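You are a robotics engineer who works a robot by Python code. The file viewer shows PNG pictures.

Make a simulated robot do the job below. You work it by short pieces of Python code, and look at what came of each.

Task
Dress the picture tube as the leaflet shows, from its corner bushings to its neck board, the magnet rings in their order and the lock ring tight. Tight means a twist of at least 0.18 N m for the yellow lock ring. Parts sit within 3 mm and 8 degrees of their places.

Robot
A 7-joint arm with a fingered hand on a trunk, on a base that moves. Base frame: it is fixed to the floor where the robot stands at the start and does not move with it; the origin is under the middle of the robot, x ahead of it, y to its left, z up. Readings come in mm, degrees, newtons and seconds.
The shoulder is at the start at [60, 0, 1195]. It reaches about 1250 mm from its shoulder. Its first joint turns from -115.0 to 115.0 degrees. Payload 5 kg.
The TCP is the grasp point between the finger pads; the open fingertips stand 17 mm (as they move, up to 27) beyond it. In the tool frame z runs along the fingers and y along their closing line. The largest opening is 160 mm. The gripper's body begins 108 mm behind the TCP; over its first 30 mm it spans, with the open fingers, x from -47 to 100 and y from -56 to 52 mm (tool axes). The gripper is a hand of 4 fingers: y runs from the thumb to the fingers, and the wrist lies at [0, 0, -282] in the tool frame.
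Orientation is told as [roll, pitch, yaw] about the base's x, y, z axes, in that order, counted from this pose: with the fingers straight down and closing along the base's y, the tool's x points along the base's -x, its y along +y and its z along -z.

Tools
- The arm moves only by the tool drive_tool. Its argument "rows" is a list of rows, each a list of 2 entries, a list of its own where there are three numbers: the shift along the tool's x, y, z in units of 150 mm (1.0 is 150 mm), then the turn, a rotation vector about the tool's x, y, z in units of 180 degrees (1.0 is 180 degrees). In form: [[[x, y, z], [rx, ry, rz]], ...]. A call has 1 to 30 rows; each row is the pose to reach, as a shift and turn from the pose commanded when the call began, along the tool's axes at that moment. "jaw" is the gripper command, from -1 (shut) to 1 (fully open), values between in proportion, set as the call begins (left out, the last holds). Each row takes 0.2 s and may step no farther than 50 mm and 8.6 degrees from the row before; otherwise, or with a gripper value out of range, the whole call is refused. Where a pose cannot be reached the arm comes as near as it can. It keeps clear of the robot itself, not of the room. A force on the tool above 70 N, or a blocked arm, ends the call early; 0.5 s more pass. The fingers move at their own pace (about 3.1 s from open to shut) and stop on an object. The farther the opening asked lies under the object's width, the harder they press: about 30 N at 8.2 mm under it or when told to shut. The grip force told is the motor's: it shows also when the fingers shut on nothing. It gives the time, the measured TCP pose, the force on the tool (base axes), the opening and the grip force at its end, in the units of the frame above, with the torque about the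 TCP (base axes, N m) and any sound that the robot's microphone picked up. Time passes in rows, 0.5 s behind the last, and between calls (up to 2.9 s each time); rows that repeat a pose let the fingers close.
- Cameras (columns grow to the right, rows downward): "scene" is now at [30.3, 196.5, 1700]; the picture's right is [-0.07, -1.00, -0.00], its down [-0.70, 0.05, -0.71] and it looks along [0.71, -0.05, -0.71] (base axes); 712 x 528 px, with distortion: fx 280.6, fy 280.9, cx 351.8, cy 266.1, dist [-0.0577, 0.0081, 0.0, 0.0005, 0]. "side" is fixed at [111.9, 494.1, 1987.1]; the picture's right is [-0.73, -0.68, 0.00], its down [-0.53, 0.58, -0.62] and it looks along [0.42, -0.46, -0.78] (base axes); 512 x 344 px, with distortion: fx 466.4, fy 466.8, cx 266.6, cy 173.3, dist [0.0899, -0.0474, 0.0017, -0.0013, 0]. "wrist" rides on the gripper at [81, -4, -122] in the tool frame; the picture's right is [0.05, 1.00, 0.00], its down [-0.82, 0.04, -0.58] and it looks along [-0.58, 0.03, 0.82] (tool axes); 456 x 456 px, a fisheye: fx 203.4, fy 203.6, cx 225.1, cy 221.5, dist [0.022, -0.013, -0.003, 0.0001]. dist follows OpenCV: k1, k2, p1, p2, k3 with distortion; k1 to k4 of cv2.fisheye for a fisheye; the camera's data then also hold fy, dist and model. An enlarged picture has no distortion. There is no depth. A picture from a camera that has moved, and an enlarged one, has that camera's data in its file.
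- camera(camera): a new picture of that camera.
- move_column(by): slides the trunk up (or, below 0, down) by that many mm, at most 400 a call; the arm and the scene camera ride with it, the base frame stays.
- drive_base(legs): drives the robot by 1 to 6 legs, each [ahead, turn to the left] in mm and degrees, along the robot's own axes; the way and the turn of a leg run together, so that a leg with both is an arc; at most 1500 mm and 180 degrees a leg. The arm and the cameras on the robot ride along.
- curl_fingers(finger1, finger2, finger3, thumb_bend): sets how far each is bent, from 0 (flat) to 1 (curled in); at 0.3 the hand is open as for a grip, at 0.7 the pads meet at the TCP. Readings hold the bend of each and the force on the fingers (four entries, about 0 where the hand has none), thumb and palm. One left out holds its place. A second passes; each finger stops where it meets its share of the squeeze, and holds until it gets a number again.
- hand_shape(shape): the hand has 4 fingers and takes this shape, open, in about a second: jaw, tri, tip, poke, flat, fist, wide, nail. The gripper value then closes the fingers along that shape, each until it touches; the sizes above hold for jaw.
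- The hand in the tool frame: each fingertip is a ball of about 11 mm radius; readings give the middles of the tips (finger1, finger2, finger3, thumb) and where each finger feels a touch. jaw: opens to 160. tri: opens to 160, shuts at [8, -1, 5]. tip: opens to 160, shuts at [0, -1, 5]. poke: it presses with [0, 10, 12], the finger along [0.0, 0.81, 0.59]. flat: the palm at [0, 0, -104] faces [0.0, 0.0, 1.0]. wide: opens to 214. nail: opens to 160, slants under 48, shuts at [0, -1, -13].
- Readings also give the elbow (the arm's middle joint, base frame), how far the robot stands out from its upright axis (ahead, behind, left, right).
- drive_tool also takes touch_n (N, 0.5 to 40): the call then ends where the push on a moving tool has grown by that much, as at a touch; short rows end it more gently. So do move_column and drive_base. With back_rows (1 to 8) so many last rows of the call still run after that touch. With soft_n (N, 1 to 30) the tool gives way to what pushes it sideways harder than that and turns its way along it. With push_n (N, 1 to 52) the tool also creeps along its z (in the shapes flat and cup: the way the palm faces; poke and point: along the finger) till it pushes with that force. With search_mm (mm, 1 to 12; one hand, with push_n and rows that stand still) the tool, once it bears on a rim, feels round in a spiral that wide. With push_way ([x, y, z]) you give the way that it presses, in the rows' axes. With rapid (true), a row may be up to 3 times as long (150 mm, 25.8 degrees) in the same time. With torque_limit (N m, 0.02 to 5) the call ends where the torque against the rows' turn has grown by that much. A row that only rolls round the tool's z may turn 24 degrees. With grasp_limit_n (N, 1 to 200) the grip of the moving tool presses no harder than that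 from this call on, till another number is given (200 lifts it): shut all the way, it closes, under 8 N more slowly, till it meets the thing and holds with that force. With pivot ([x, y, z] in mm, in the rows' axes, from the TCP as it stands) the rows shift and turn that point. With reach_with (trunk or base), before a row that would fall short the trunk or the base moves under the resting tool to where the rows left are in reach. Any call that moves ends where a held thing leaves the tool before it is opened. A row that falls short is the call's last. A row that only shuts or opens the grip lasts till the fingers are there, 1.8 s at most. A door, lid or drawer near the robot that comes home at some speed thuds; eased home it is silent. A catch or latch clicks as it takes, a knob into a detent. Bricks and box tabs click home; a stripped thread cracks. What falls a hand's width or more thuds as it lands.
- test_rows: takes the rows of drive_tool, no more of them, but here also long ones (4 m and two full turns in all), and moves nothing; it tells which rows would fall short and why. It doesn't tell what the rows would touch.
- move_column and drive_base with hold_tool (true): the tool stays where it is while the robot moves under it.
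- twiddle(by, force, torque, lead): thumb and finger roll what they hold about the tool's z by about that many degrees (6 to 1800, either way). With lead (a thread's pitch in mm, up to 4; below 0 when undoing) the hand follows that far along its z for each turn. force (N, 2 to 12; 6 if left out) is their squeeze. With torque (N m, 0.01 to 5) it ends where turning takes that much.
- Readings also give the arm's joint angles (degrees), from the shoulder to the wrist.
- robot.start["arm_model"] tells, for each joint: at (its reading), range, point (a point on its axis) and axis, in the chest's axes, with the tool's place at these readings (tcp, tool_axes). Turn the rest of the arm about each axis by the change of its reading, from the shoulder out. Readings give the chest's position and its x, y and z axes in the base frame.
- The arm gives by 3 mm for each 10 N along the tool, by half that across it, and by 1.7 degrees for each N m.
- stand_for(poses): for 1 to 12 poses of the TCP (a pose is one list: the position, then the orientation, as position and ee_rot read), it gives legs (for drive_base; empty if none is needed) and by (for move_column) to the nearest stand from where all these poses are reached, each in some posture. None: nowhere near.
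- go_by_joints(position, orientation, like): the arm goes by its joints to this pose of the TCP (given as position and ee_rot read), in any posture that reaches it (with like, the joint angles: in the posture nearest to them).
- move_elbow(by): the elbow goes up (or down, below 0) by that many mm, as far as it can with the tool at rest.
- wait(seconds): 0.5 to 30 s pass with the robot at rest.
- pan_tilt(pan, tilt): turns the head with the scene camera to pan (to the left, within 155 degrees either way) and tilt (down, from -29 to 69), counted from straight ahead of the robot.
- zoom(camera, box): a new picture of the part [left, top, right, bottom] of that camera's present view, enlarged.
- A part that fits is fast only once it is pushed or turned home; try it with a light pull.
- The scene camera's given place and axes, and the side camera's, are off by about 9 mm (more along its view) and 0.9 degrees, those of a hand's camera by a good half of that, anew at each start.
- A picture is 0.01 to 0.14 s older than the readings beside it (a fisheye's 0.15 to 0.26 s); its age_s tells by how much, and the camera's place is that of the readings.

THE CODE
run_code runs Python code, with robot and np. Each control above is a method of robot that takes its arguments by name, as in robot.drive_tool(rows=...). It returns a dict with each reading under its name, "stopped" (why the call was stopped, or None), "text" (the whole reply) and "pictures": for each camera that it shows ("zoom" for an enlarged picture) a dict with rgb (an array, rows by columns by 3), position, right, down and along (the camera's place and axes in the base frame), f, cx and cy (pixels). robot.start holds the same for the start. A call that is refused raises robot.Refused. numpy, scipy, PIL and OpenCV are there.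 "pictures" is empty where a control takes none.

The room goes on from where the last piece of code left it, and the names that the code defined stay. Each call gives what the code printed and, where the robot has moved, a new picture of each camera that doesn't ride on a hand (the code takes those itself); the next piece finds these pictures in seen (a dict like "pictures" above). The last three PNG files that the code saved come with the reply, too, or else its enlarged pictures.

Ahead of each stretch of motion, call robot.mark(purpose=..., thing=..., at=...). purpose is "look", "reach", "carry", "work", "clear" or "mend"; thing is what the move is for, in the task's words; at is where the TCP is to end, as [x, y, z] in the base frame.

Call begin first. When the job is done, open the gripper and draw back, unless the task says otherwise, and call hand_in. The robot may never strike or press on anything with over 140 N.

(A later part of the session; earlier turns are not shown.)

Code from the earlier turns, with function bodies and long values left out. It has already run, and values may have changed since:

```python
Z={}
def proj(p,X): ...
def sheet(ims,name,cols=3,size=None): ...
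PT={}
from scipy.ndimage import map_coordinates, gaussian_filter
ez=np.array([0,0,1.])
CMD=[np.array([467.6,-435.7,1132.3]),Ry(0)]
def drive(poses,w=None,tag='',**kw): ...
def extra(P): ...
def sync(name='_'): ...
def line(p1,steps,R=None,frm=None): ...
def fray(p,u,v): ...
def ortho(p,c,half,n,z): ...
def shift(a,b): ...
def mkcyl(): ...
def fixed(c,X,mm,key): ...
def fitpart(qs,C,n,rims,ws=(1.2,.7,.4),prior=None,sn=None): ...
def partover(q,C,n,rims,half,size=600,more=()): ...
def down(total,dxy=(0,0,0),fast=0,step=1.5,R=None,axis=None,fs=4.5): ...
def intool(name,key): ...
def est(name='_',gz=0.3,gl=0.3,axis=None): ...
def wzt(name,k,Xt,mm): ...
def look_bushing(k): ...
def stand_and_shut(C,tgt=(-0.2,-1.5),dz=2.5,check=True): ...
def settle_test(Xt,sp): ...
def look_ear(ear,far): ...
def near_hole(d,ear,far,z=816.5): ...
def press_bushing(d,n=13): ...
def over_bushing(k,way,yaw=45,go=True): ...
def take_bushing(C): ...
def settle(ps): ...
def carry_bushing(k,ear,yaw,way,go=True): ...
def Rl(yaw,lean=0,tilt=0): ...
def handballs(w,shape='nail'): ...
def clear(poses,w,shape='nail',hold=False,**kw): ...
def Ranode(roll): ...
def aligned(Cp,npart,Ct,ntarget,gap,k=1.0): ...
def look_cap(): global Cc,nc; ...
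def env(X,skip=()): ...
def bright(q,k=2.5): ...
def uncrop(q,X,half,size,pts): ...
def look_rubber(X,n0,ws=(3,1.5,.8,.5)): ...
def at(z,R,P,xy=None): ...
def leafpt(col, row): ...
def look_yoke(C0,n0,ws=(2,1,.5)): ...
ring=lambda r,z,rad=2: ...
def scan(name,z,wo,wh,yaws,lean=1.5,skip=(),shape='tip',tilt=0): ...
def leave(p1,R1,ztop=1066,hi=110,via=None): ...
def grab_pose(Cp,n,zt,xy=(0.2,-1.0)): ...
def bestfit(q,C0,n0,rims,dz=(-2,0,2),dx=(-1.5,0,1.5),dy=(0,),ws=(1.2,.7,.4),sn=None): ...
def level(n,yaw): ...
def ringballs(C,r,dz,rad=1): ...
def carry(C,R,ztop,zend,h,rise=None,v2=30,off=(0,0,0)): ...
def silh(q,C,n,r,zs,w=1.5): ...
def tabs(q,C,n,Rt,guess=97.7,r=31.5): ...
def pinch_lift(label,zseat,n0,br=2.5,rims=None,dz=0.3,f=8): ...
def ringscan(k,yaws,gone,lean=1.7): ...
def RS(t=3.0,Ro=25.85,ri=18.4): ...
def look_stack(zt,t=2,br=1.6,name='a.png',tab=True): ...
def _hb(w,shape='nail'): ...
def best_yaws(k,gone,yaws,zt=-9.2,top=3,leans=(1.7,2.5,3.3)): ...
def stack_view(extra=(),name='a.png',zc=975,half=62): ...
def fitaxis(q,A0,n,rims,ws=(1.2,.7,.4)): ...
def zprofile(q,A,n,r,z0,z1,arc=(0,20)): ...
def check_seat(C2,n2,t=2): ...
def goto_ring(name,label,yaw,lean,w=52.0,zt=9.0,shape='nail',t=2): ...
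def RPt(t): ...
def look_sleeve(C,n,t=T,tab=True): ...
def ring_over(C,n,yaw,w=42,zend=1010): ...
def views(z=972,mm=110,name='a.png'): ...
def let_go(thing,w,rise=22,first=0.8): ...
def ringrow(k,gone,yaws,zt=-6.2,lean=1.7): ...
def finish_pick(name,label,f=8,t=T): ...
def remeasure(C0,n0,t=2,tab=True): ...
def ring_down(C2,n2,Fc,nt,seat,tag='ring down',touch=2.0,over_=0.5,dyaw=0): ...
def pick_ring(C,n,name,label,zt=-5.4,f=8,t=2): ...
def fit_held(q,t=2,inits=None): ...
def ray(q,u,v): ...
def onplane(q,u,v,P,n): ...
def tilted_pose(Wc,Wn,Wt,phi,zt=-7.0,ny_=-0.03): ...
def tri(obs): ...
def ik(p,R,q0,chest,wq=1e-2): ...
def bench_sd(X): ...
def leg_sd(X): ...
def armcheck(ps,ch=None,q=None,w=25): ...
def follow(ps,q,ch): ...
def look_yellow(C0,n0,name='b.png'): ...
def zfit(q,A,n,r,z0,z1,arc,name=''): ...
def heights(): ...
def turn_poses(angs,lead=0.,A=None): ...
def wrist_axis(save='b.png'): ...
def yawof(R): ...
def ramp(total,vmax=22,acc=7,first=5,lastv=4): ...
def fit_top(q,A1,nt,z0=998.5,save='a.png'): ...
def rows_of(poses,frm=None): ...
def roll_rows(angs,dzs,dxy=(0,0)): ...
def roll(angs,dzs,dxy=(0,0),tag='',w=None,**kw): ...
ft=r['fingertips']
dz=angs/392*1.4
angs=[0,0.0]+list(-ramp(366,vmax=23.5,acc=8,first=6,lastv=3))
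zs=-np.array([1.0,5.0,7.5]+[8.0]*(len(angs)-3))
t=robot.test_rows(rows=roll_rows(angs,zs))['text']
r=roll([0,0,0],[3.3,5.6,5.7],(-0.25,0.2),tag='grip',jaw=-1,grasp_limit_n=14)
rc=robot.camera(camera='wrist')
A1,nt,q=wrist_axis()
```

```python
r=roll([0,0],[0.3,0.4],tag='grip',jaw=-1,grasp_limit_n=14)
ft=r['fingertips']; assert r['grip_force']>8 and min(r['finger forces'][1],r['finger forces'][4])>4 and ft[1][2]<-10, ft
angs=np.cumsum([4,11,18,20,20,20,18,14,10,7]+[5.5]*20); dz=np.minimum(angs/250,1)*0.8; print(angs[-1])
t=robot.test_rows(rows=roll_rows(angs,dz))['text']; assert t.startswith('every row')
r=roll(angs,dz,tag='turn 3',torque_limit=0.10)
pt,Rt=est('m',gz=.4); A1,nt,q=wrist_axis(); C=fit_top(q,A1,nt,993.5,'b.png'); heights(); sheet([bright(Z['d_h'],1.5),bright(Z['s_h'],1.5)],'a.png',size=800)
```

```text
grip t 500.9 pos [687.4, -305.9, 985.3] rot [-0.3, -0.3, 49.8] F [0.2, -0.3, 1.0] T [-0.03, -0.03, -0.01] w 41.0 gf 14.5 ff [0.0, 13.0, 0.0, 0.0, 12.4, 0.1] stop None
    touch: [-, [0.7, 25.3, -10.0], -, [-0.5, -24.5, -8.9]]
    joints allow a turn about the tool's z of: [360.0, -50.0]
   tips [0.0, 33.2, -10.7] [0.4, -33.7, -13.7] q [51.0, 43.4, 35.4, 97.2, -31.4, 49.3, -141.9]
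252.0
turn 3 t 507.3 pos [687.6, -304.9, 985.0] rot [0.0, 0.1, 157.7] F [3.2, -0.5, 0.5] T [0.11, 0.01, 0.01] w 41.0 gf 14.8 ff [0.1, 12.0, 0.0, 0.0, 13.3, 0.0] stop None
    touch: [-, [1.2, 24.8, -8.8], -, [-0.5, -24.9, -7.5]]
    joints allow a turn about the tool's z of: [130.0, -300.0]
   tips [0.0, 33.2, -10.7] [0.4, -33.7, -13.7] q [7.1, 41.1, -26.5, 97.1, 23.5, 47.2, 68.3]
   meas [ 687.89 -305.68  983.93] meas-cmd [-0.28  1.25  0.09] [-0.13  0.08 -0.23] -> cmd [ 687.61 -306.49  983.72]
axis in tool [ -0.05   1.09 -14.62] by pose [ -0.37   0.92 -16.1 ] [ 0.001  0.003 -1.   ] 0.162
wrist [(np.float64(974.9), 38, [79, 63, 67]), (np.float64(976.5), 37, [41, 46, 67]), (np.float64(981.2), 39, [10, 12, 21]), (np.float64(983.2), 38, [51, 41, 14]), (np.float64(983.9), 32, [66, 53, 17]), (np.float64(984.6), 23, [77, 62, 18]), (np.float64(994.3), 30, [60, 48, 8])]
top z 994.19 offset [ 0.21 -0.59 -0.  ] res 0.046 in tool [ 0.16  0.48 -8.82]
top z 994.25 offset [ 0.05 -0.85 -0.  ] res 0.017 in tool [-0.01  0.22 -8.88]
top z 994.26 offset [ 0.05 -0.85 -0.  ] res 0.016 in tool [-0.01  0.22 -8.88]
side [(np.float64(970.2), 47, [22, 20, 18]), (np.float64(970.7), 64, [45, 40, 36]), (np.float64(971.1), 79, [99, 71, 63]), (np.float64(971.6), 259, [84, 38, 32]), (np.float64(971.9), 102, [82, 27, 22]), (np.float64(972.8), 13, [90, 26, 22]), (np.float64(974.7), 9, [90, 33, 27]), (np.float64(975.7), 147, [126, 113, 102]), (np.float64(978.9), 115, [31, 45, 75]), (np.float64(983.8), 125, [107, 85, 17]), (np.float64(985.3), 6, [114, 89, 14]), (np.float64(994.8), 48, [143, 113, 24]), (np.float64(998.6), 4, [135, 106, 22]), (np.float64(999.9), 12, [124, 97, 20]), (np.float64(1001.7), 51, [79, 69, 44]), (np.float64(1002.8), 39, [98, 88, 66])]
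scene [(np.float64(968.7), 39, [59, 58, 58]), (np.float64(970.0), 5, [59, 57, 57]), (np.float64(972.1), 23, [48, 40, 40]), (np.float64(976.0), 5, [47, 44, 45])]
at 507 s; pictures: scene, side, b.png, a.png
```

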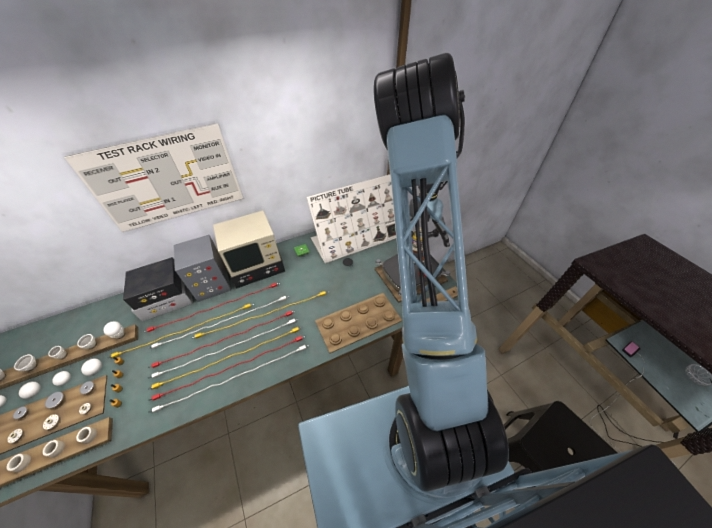

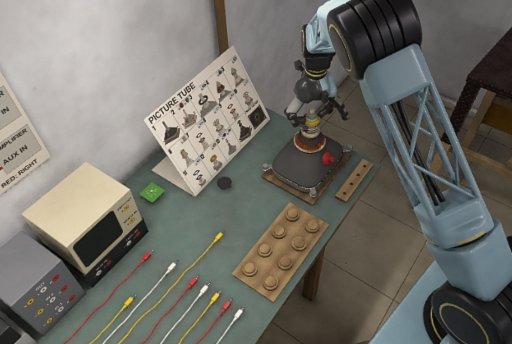

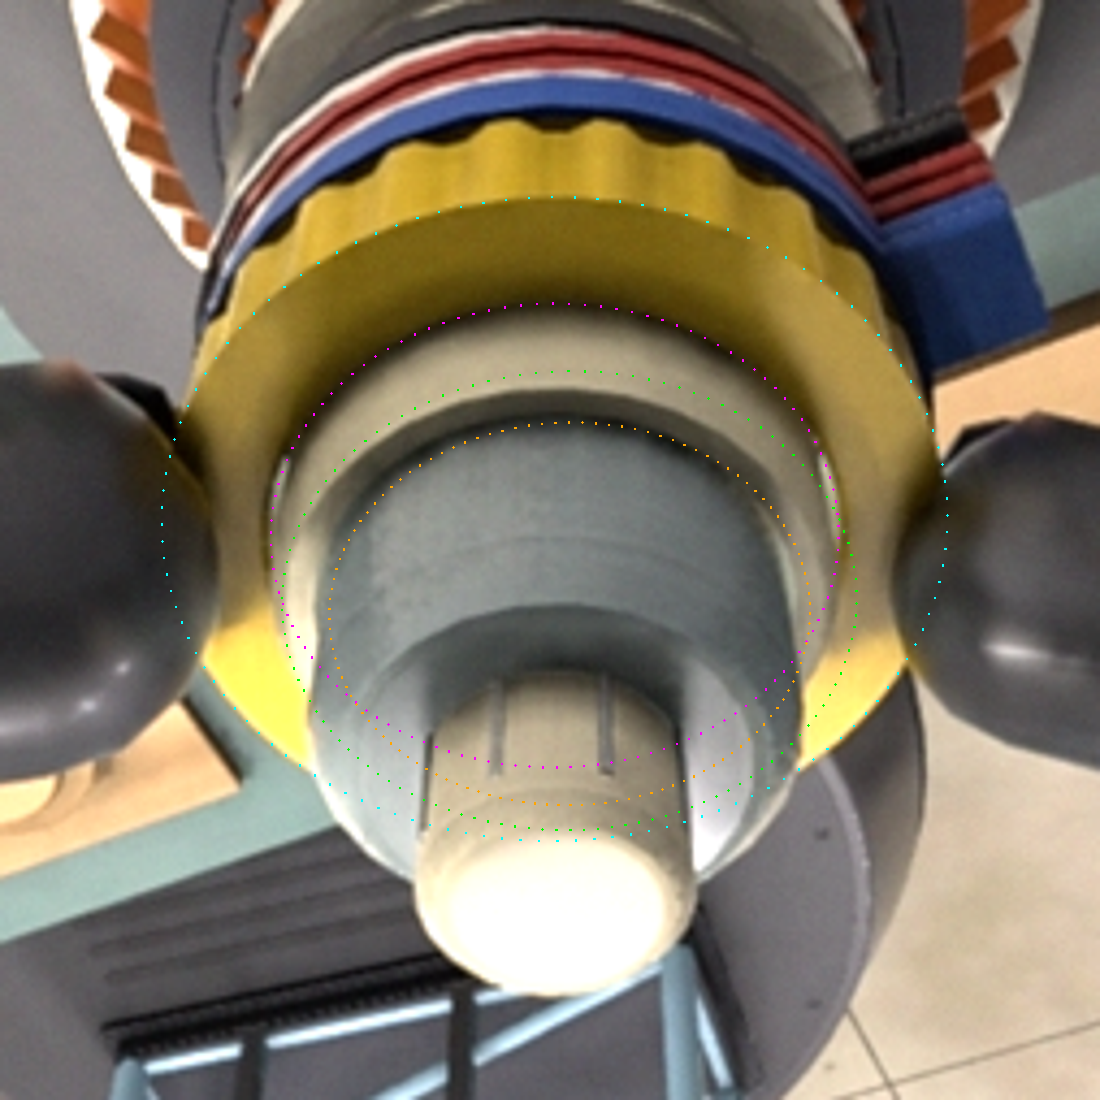

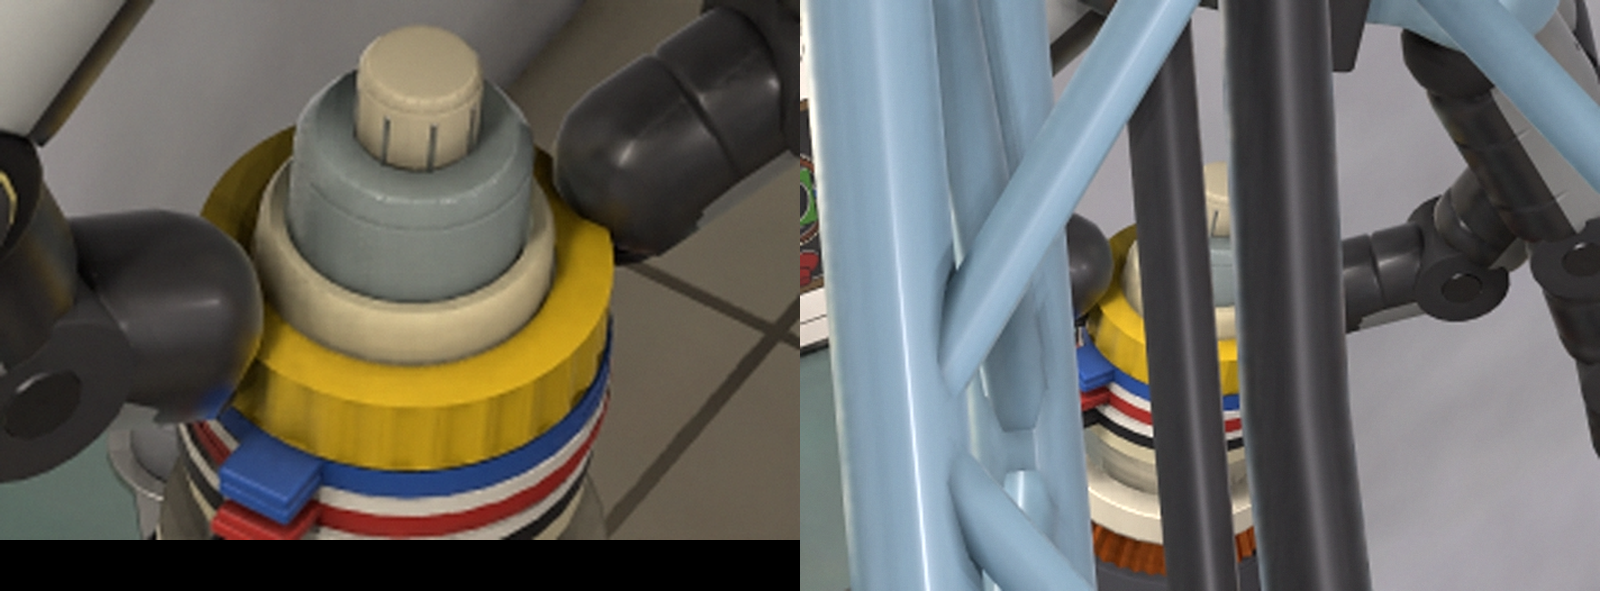

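```python
angs=np.cumsum([3]+[4.1]*29); dz=np.minimum(angs/120,1)*0.3
t=robot.test_rows(rows=roll_rows(angs,dz))['text']; assert t.startswith('every row'),t
r=roll(angs,dz,(-0.2,0),tag='seat ring',torque_limit=0.12)
pt,Rt=est('m',gz=.4); A1,nt,q=wrist_axis(); heights(); sheet([bright(Z['d_h'],1.5),bright(Z['s_h'],1.5)],'a.png',size=800)
```

```text
seat ring t 514.1 pos [688.0, -307.3, 985.9] rot [-0.5, 0.1, 43.3] F [-0.3, 0.2, 0.7] T [-0.02, -0.05, 0.03] w 40.4 gf 13.6 ff [0.0, 12.3, 0.1, 0.0, 13.0, 0.0] stop stopped in row 29: the torque grew by the amount asked; the commanded pose is now the measured one
    touch: [-, [1.1, 25.2, -9.1], -, [-1.4, -24.6, -5.9]]
    joints allow a turn about the tool's z of: [20.0, -360.0]
    stopped in row 29: the torque grew by the amount asked; the commanded pose is now the measured one
   tips [-0.1, 32.2, -10.7] [0.4, -32.6, -14.0] q [-8.7, 50.2, -51.5, 97.3, 46.3, 55.8, 166.5]
   meas [ 688.1  -307.97  984.45] meas-cmd [-0.2  -0.17 -0.55] [ 0.    0.07 -0.01] -> cmd [ 688.24 -307.85  984.78]
axis in tool [  0.69   0.06 -15.16] by pose [ -0.1    1.31 -15.39] [ 0.003 -0.007 -1.   ] 0.115
wrist [(np.float64(975.4), 49, [83, 70, 67]), (np.float64(977.8), 45, [40, 45, 61]), (np.float64(981.1), 4, [19, 29, 56]), (np.float64(983.1), 17, [14, 20, 34]), (np.float64(985.1), 26, [47, 40, 23]), (np.float64(985.8), 24, [60, 49, 21])]
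side [(np.float64(970.2), 26, [9, 9, 8]), (np.float64(970.8), 28, [23, 22, 20]), (np.float64(971.6), 259, [56, 55, 52]), (np.float64(973.0), 5, [59, 58, 56]), (np.float64(973.7), 4, [61, 60, 58]), (np.float64(974.0), 4, [61, 61, 59]), (np.float64(974.6), 4, [62, 63, 61]), (np.float64(975.8), 14, [67, 72, 69]), (np.float64(978.5), 8, [60, 69, 70]), (np.float64(982.8), 5, [64, 76, 78])]
scene [(np.float64(987.1), 14, [91, 107, 119]), (np.float64(988.4), 4, [88, 103, 115]), (np.float64(988.8), 4, [87, 102, 114]), (np.float64(989.9), 4, [85, 99, 110]), (np.float64(991.2), 5, [83, 96, 106]), (np.float64(991.5), 5, [82, 95, 105]), (np.float64(991.8), 4, [81, 94, 104]), (np.float64(992.4), 4, [80, 93, 102]), (np.float64(992.8), 4, [80, 91, 101]), (np.float64(993.1), 5, [79, 90, 100]), (np.float64(993.5), 5, [78, 89, 98]), (np.float64(994.8), 4, [76, 86, 94]), (np.float64(995.7), 5, [74, 84, 91]), (np.float64(996.5), 5, [73, 81, 88]), (np.float64(996.8), 5, [72, 81, 87]), (np.float64(997.2), 4, [71, 79, 86]), (np.float64(997.6), 4, [71, 79, 85]), (np.float64(1003.1), 4, [70, 72, 73]), (np.float64(1003.5), 4, [70, 72, 72])]
at 514 s; pictures: scene, side, b.png, a.png
```

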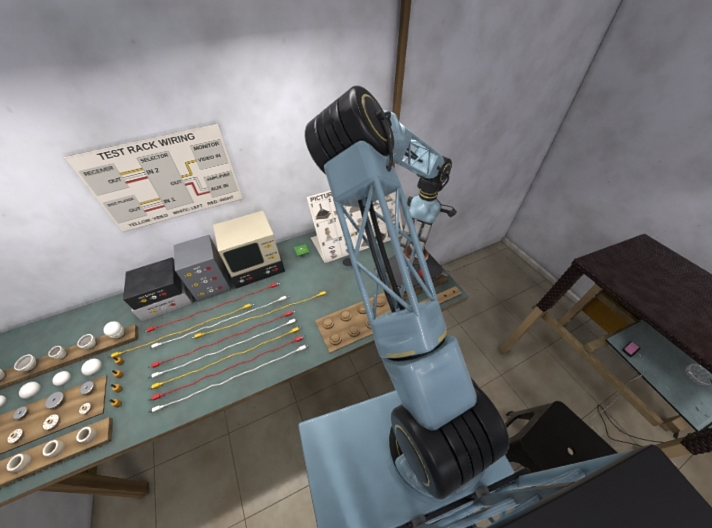

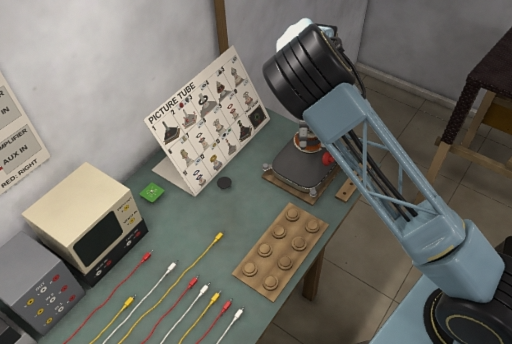

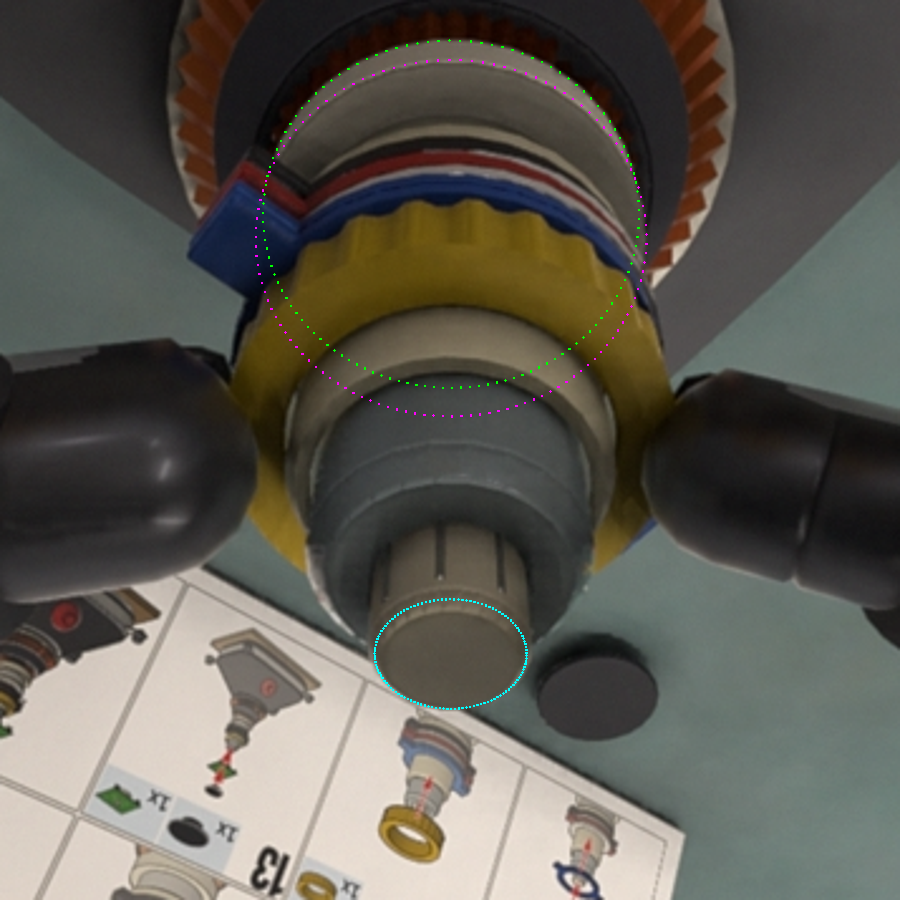

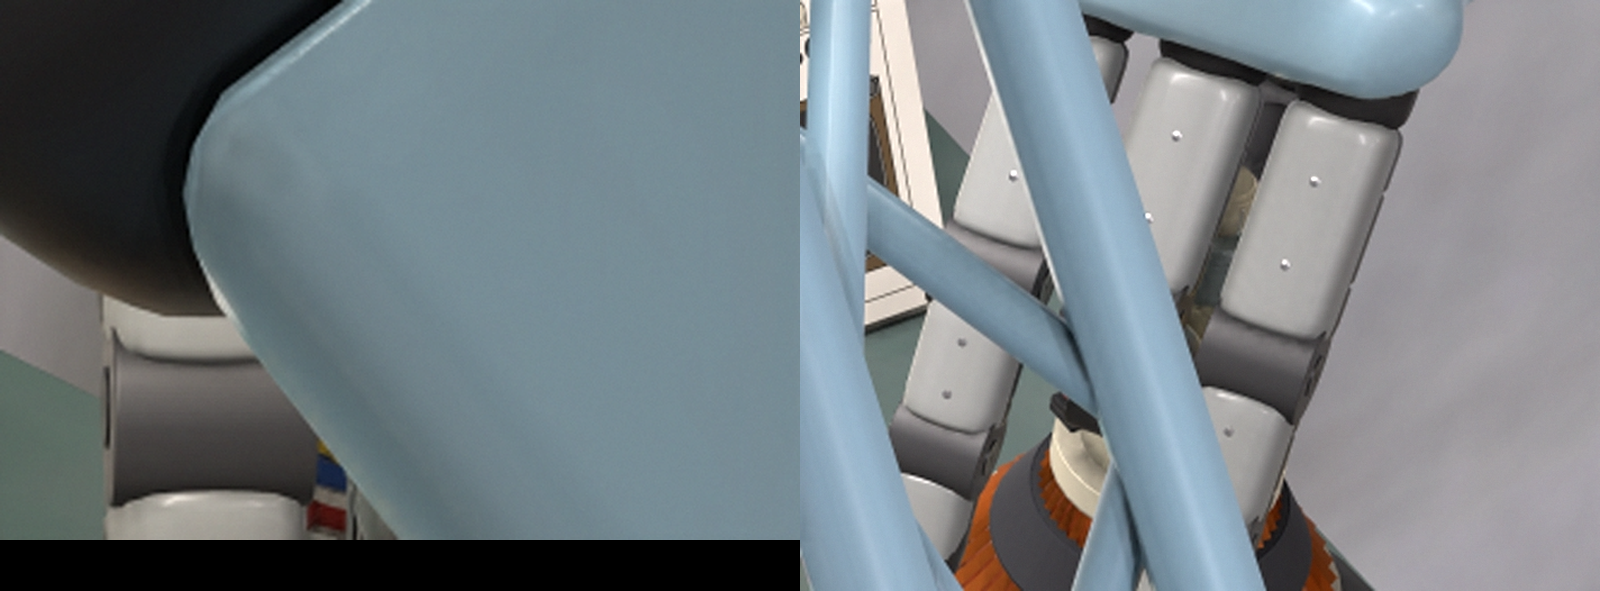

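```python
angs=np.cumsum([1.5]+[2.0]*8); dz=angs*0+0.3
for k in range(len(angs),0,-1):
    t=robot.test_rows(rows=roll_rows(angs[:k],dz[:k]))['text']
    if t.startswith('every row'): break
print(k,angs[k-1])
angs=list(angs[:k])+[angs[k-1]]*2; dz=[0.3]*len(angs)
r=roll(angs,dz,tag='tighten',torque_limit=0.25)
pt,Rt=est('m',gz=.4); q=wzt('m','z',[8,0,-5],70); sheet([bright(q,2.0)],'b.png',size=900)
```

```text
9 17.5
tighten t 517.1 pos [686.5, -306.7, 987.7] rot [-0.6, -0.1, 26.0] F [-0.3, 0.9, 4.6] T [0.01, 0.02, 0.15] w 40.3 gf 13.4 ff [0.0, 12.4, 0.0, 0.0, 13.4, 0.0] stop None
    mean force: [-0.2, -0.01, 5.06]
    touch: [-, [0.6, 25.7, -6.8], -, [1.7, -24.5, -4.6]]
    joints allow a turn about the tool's z of: [0.0, -360.0]
   tips [-0.4, 31.5, -12.2] [0.4, -32.6, -14.0] q [-18.1, 65.4, -73.1, 97.5, 66.7, 71.0, 172.1]
   meas [ 687.4  -307.47  986.61] meas-cmd [-0.79  0.24  0.75] [-0.02 -0.11  0.21] -> cmd [ 688.01 -307.78  984.78]
at 517 s; pictures: scene, side, b.png
```

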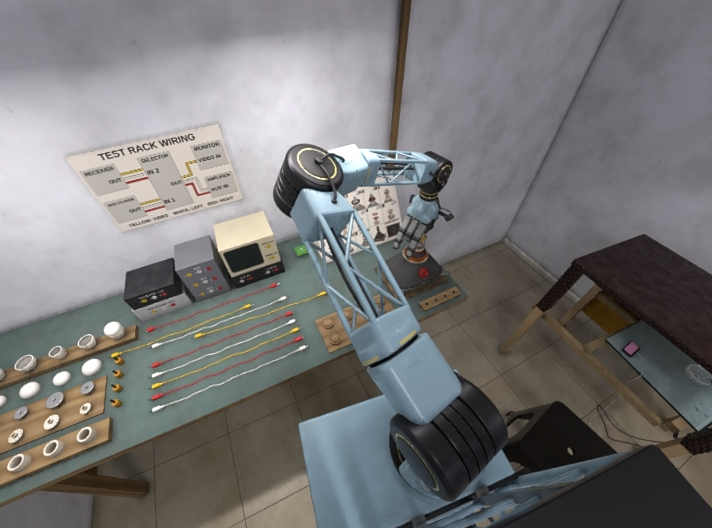

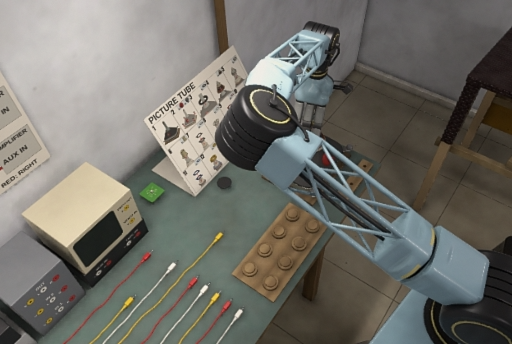

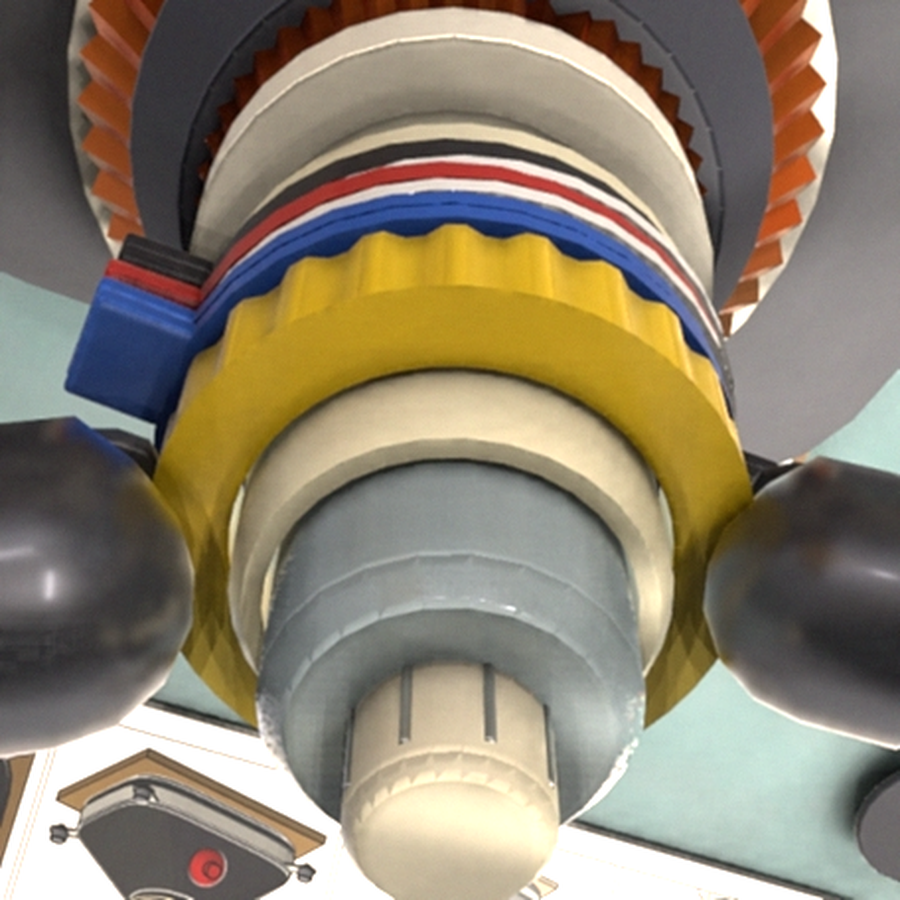

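```python
for shape,z in(('jaw',777),('tip',777),('nail',768)):
    print(shape); scan('board',z,68,58,[7.7,97.7,-82.3,-172.3],lean=0,shape=shape)
fixed('side',PT['board'],120,'d_b'); fixed('scene',PT['board'],120,'s_b'); sheet([bright(Z['d_b'],1.3),bright(Z['s_b'],1.3)],'a.png',size=800)
```

```text
jaw
board 7.7 [(13.8, 'palm', 'leaflet'), (18.7, 'wrist', 'leaflet')] [(13.8, 'palm', 'leaflet'), (18.7, 'wrist', 'leaflet')]
board 97.7 [(11.1, 'cam', 'leaflet'), (17.5, 'wrist', 'leaflet')] [(11.1, 'cam', 'leaflet'), (17.5, 'wrist', 'leaflet')]
board -82.3 [(7.0, 'cam', 'monitor'), (8.4, 'wrist', 'leaflet')] [(7.0, 'cam', 'monitor'), (8.4, 'wrist', 'leaflet')]
board -172.3 [(12.2, 'cam', 'wall'), (13.4, 'palm', 'leaflet')] [(12.2, 'cam', 'wall'), (13.4, 'palm', 'leaflet')]
tip
board 7.7 [(-29.7, 'idle', 'monitor'), (13.8, 'palm', 'leaflet')] [(-14.2, 'idle', 'monitor'), (13.8, 'palm', 'leaflet')]
board 97.7 [(11.1, 'cam', 'leaflet'), (17.5, 'wrist', 'leaflet')] [(11.1, 'cam', 'leaflet'), (17.5, 'wrist', 'leaflet')]
board -82.3 [(-24.5, 'idle', 'wall'), (7.0, 'cam', 'monitor')] [(-9.0, 'idle', 'wall'), (7.0, 'cam', 'monitor')]
board -172.3 [(12.2, 'cam', 'wall'), (13.4, 'palm', 'leaflet')] [(12.2, 'cam', 'wall'), (13.4, 'palm', 'leaflet')]
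nail
board 7.7 [(-29.7, 'idle', 'monitor'), (13.7, 'palm', 'leaflet')] [(-14.2, 'idle', 'monitor'), (13.7, 'palm', 'leaflet')]
board 97.7 [(15.6, 'cam', 'leaflet'), (17.6, 'wrist', 'leaflet')] [(15.6, 'cam', 'leaflet'), (17.6, 'wrist', 'leaflet')]
board -82.3 [(-24.5, 'idle', 'wall'), (7.0, 'cam', 'monitor')] [(-9.0, 'idle', 'wall'), (7.0, 'cam', 'monitor')]
board -172.3 [(12.2, 'cam', 'wall'), (13.3, 'palm', 'leaflet')] [(12.2, 'cam', 'wall'), (13.3, 'palm', 'leaflet')]
at 517 s; pictures: a.png
```

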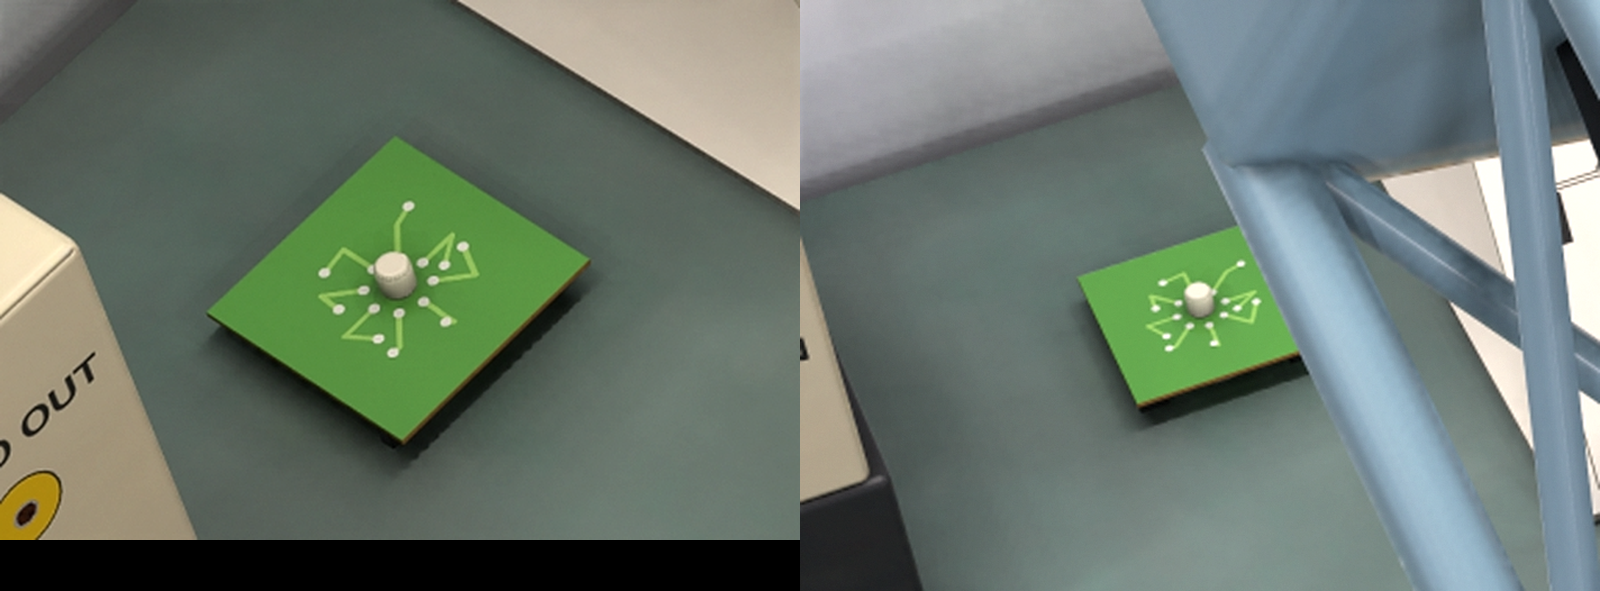

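```python
angs=[0,0.0]+list(-ramp(101,vmax=23.5,acc=8,first=6,lastv=3))
zs=-np.array([2.5,6.0,7.5]+[7.5]*(len(angs)-3)); zs[-3:]=[-6,-4.2,-4.0]
t=robot.test_rows(rows=roll_rows(angs,zs))['text']; assert t.startswith('every row'),t
r=roll(angs,zs,(0,0),tag='swing back',w=58,grasp_limit_n=30)
pt,Rt=est('m',gz=.5); A1,nt,q=wrist_axis(); C=fit_top(q,A1,nt,993.5,'b.png'); heights(); sheet([bright(Z['d_h'],1.5),bright(Z['s_h'],1.5)],'a.png',size=800)
```

```text
swing back t 519.6 pos [686.9, -306.2, 988.2] rot [0.1, 0.4, 127.0] F [-1.1, 0.6, -0.7] T [0.01, -0.01, 0.03] w 57.9 gf 0.0 ff [0.0, 0.0, 0.1, 0.0, 0.1, 0.0] stop None
    joints allow a turn about the tool's z of: [100.0, -330.0]
   tips [0.1, 40.0, -4.0] [0.4, -41.4, -5.8] q [-13.0, 55.0, -59.9, 97.2, 53.7, 61.0, 78.2]
   meas [ 687.99 -307.32  987.43] meas-cmd [ 0.01  0.43 -1.35] [0.04 0.12 0.17] -> cmd [ 687.99 -307.62  988.11]
axis in tool [ -0.26  -0.71 -12.4 ] by pose [ -0.88   0.16 -12.24] [ 0.007  0.003 -1.   ] 0.199
wrist [(np.float64(977.7), 24, [10, 14, 26]), (np.float64(980.2), 19, [32, 26, 13]), (np.float64(980.8), 24, [43, 35, 14]), (np.float64(981.4), 25, [54, 43, 16]), (np.float64(981.9), 21, [61, 49, 17]), (np.float64(991.3), 21, [96, 78, 31]), (np.float64(995.9), 4, [91, 74, 28]), (np.float64(999.1), 7, [78, 63, 22]), (np.float64(999.7), 7, [74, 60, 20]), (np.float64(1001.9), 12, [57, 45, 12]), (np.float64(1002.1), 12, [55, 44, 12]), (np.float64(1002.7), 11, [54, 42, 11])]
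top z 992.17 offset [0.74 1.35 0.01] res 0.030 in tool [ 0.43  0.62 -4.57]
top z 992.96 offset [-0.24  0.2  -0.  ] res 0.151 in tool [-0.54 -0.53 -5.36]
top z 994.19 offset [ 0.31 -0.36  0.  ] res 0.139 in tool [ 0.01 -1.09 -6.59]
side [(np.float64(970.2), 38, [15, 18, 19]), (np.float64(970.8), 58, [36, 43, 46]), (np.float64(971.6), 348, [77, 91, 98])]
scene [(np.float64(968.9), 170, [131, 125, 118]), (np.float64(970.4), 10, [136, 130, 122]), (np.float64(972.3), 106, [94, 39, 36]), (np.float64(974.6), 4, [101, 30, 26]), (np.float64(976.1), 130, [140, 124, 117]), (np.float64(977.4), 4, [139, 133, 126]), (np.float64(979.2), 119, [40, 55, 90]), (np.float64(984.2), 75, [108, 89, 35]), (np.float64(993.3), 5, [122, 96, 17]), (np.float64(994.7), 53, [162, 130, 31]), (np.float64(996.1), 4, [163, 130, 30]), (np.float64(998.8), 9, [146, 117, 26]), (np.float64(1000.5), 46, [106, 93, 60]), (np.float64(1001.8), 29, [119, 109, 85])]
at 520 s; pictures: scene, side, b.png, a.png
```

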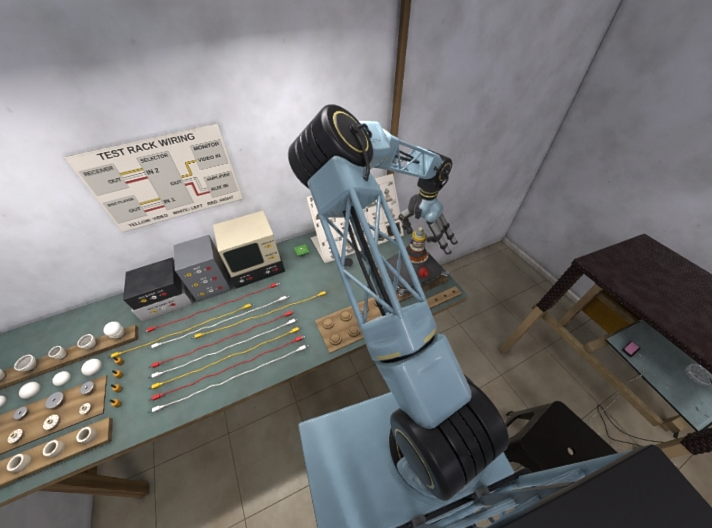

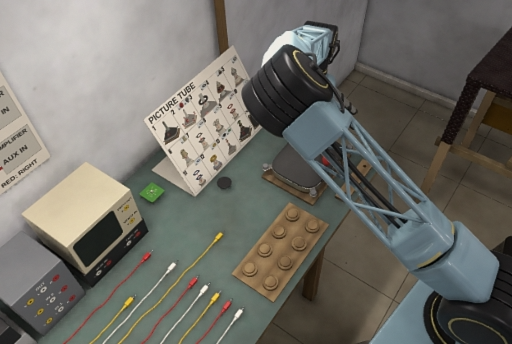

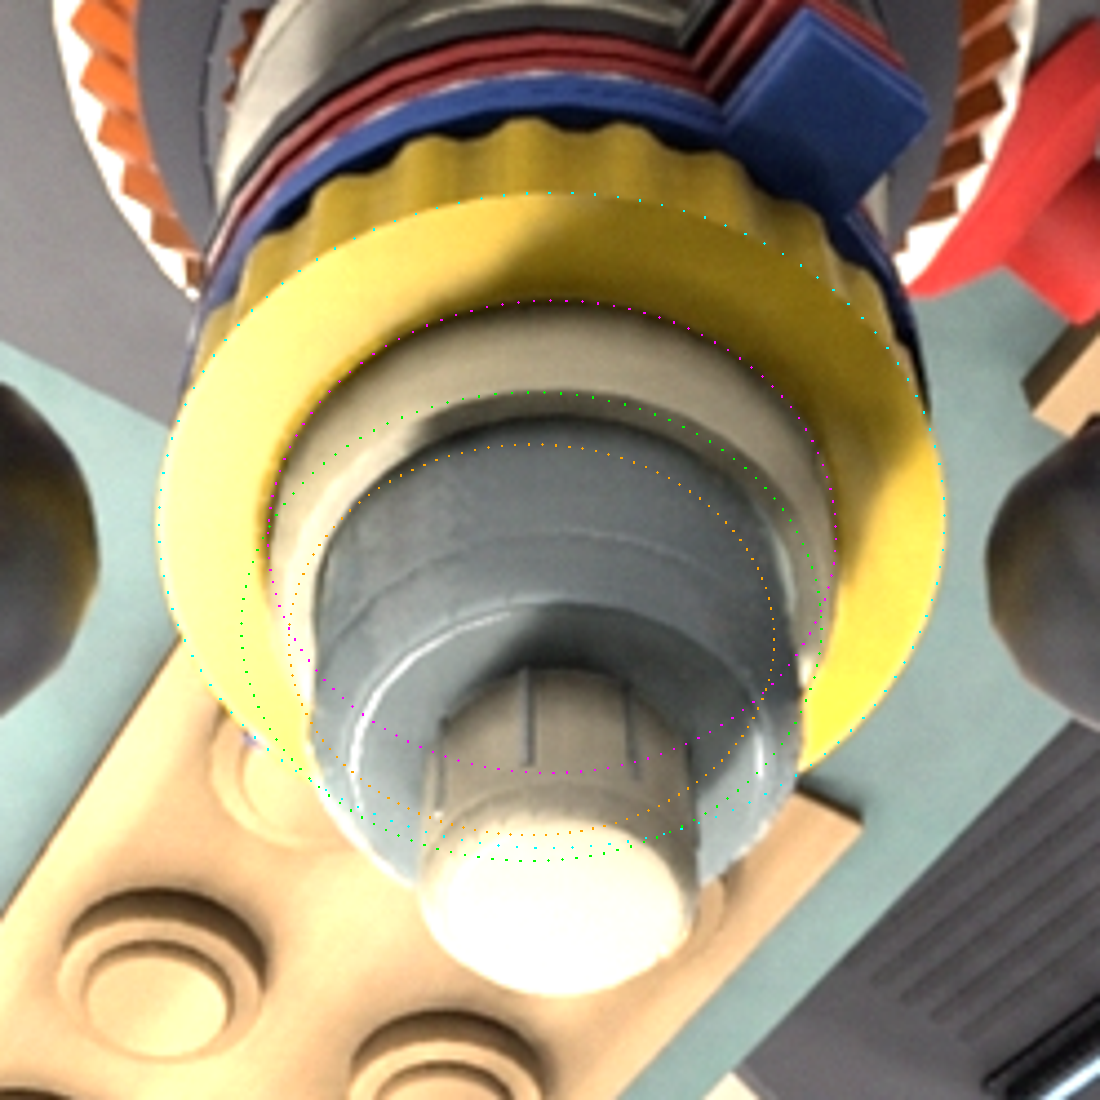

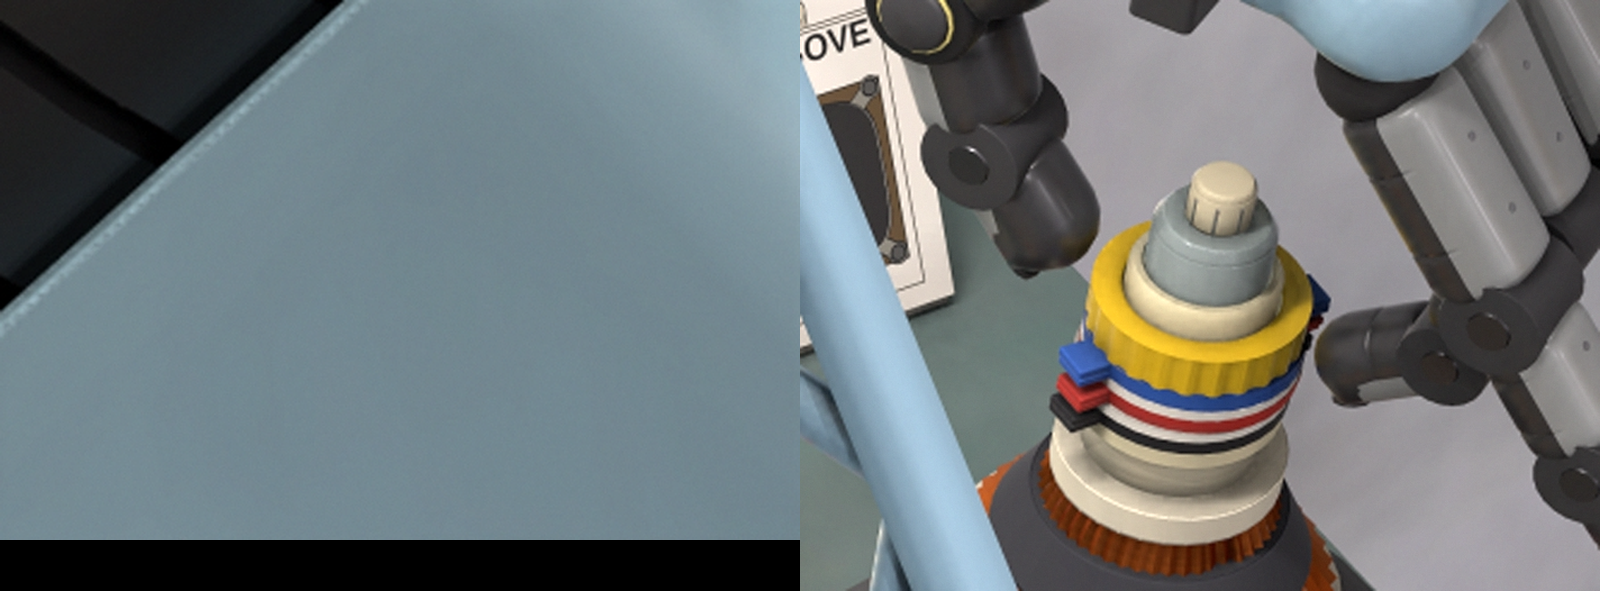

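```python
def flutes(q,Ctop,nt,Rt,name=''):
    """phase (deg, base frame, mod 15) of the ribs, from the side wall facing the camera"""
    img=gaussian_filter(q['rgb'].astype(float),(.7,.7,0)); v=Rt@(q['position']-Ctop); a0=np.degrees(np.arctan2(v[1],v[0])); az=a0+np.arange(-37.5,37.5,.25)
    U=np.stack([np.cos(np.radians(az)),np.sin(np.radians(az)),0*az],1)@Rt; G=proj(q,Ctop-nt*10.6+25.4*U)
    V=np.stack([map_coordinates(img[...,c],[G[:,1],G[:,0]],order=1) for c in range(3)],-1); s=(V[:,0]-V[:,2])/(V.sum(1)+20); s-=np.polyval(np.polyfit(az,s,2),az)
    z=(s*np.exp(1j*np.radians(az*24))).mean(); ph=np.degrees(np.angle(z))/24%15; print('ribs',name,'phase %.1f strength %.3f'%(ph,abs(z))); return ph
flutes(q,C,nt,Rt,'before')
y0=yawof(CMD[1]); G=CMD[0]+CMD[1]@C; R1=Rl(y0,2.6); p1=G-R1@np.array([0,0.2,-11.4]); AXW=G.copy()
r=drive(line(p1,[3.5,3,.3],R=R1),tag='down')
r=drive([(CMD[0].copy(),CMD[1])]*4,tag='grip',jaw=-1,grasp_limit_n=16)
assert min(r['finger forces'][1],r['finger forces'][4])>6
pt,Rt=est('m',gz=.3); q=wzt('m','z',[0,-1,0],120); nt=Rt.T@ez; C=fit_top(q,np.array([0,.2,-11.4])+nt*6,nt,994,'b.png'); flutes(q,C,nt,Rt,'gripped')
```

```text
ribs before phase 13.4 strength 0.053
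down t 520.6 pos [686.4, -308.2, 981.5] rot [2.7, -0.1, 126.9] F [0.1, -0.2, 0.2] T [0.03, 0.01, -0.01] w 57.9 gf 0.0 ff [0.0, 0.0, 0.0, 0.1, 0.0, 0.1] stop None
    joints allow a turn about the tool's z of: [100.0, -330.0]
   read-cmd [-1.1  0.3  0.2] [0.02 0.14 0.07] tips [0.1, 40.0, -4.0] [0.4, -41.4, -5.8] q [-13.4, 56.6, -60.3, 96.0, 52.2, 61.7, 80.0] chest [0.9, -0.3, 1200.1]
grip t 522.5 pos [687.0, -309.2, 985.8] rot [3.0, 0.1, 126.8] F [-1.7, -2.5, 7.1] T [-0.18, 0.17, -0.01] w 44.6 gf 16.3 ff [0.1, 22.2, 0.0, 0.0, 15.9, 0.0] stop None
    mean force: [-0.85, -1.44, 3.87]
    touch: [-, [1.6, 22.7, -6.9], -, [4.3, -27.5, -1.4]]
    joints allow a turn about the tool's z of: [100.0, -330.0]
   read-cmd [-0.5 -0.7  4.5] [-0.32  0.26 -0.03] tips [0.0, 26.8, -15.1] [0.3, -33.6, -12.5] q [-13.6, 56.6, -60.7, 95.8, 51.8, 61.9, 80.4] chest [0.3, -0.4, 1200.1]
   meas [ 687.1  -309.59  984.33] meas-cmd [-0.17 -0.76  0.95] [-0.36  0.27 -0.08] -> cmd [ 687.43 -308.72  981.56]
top z 990.40 offset [-1.38 -0.15 -0.01] res 0.193 in tool [-1.39 -0.14 -7.82]
top z 995.90 offset [ 0.82 -0.41 -0.02] res 0.182 in tool [  0.83  -0.11 -13.32]
top z 995.09 offset [-0.14 -0.34 -0.02] res 0.177 in tool [ -0.14  -0.08 -12.51]
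ribs gripped phase 9.1 strength 0.028
at 522 s; pictures: scene, side, b.png
```

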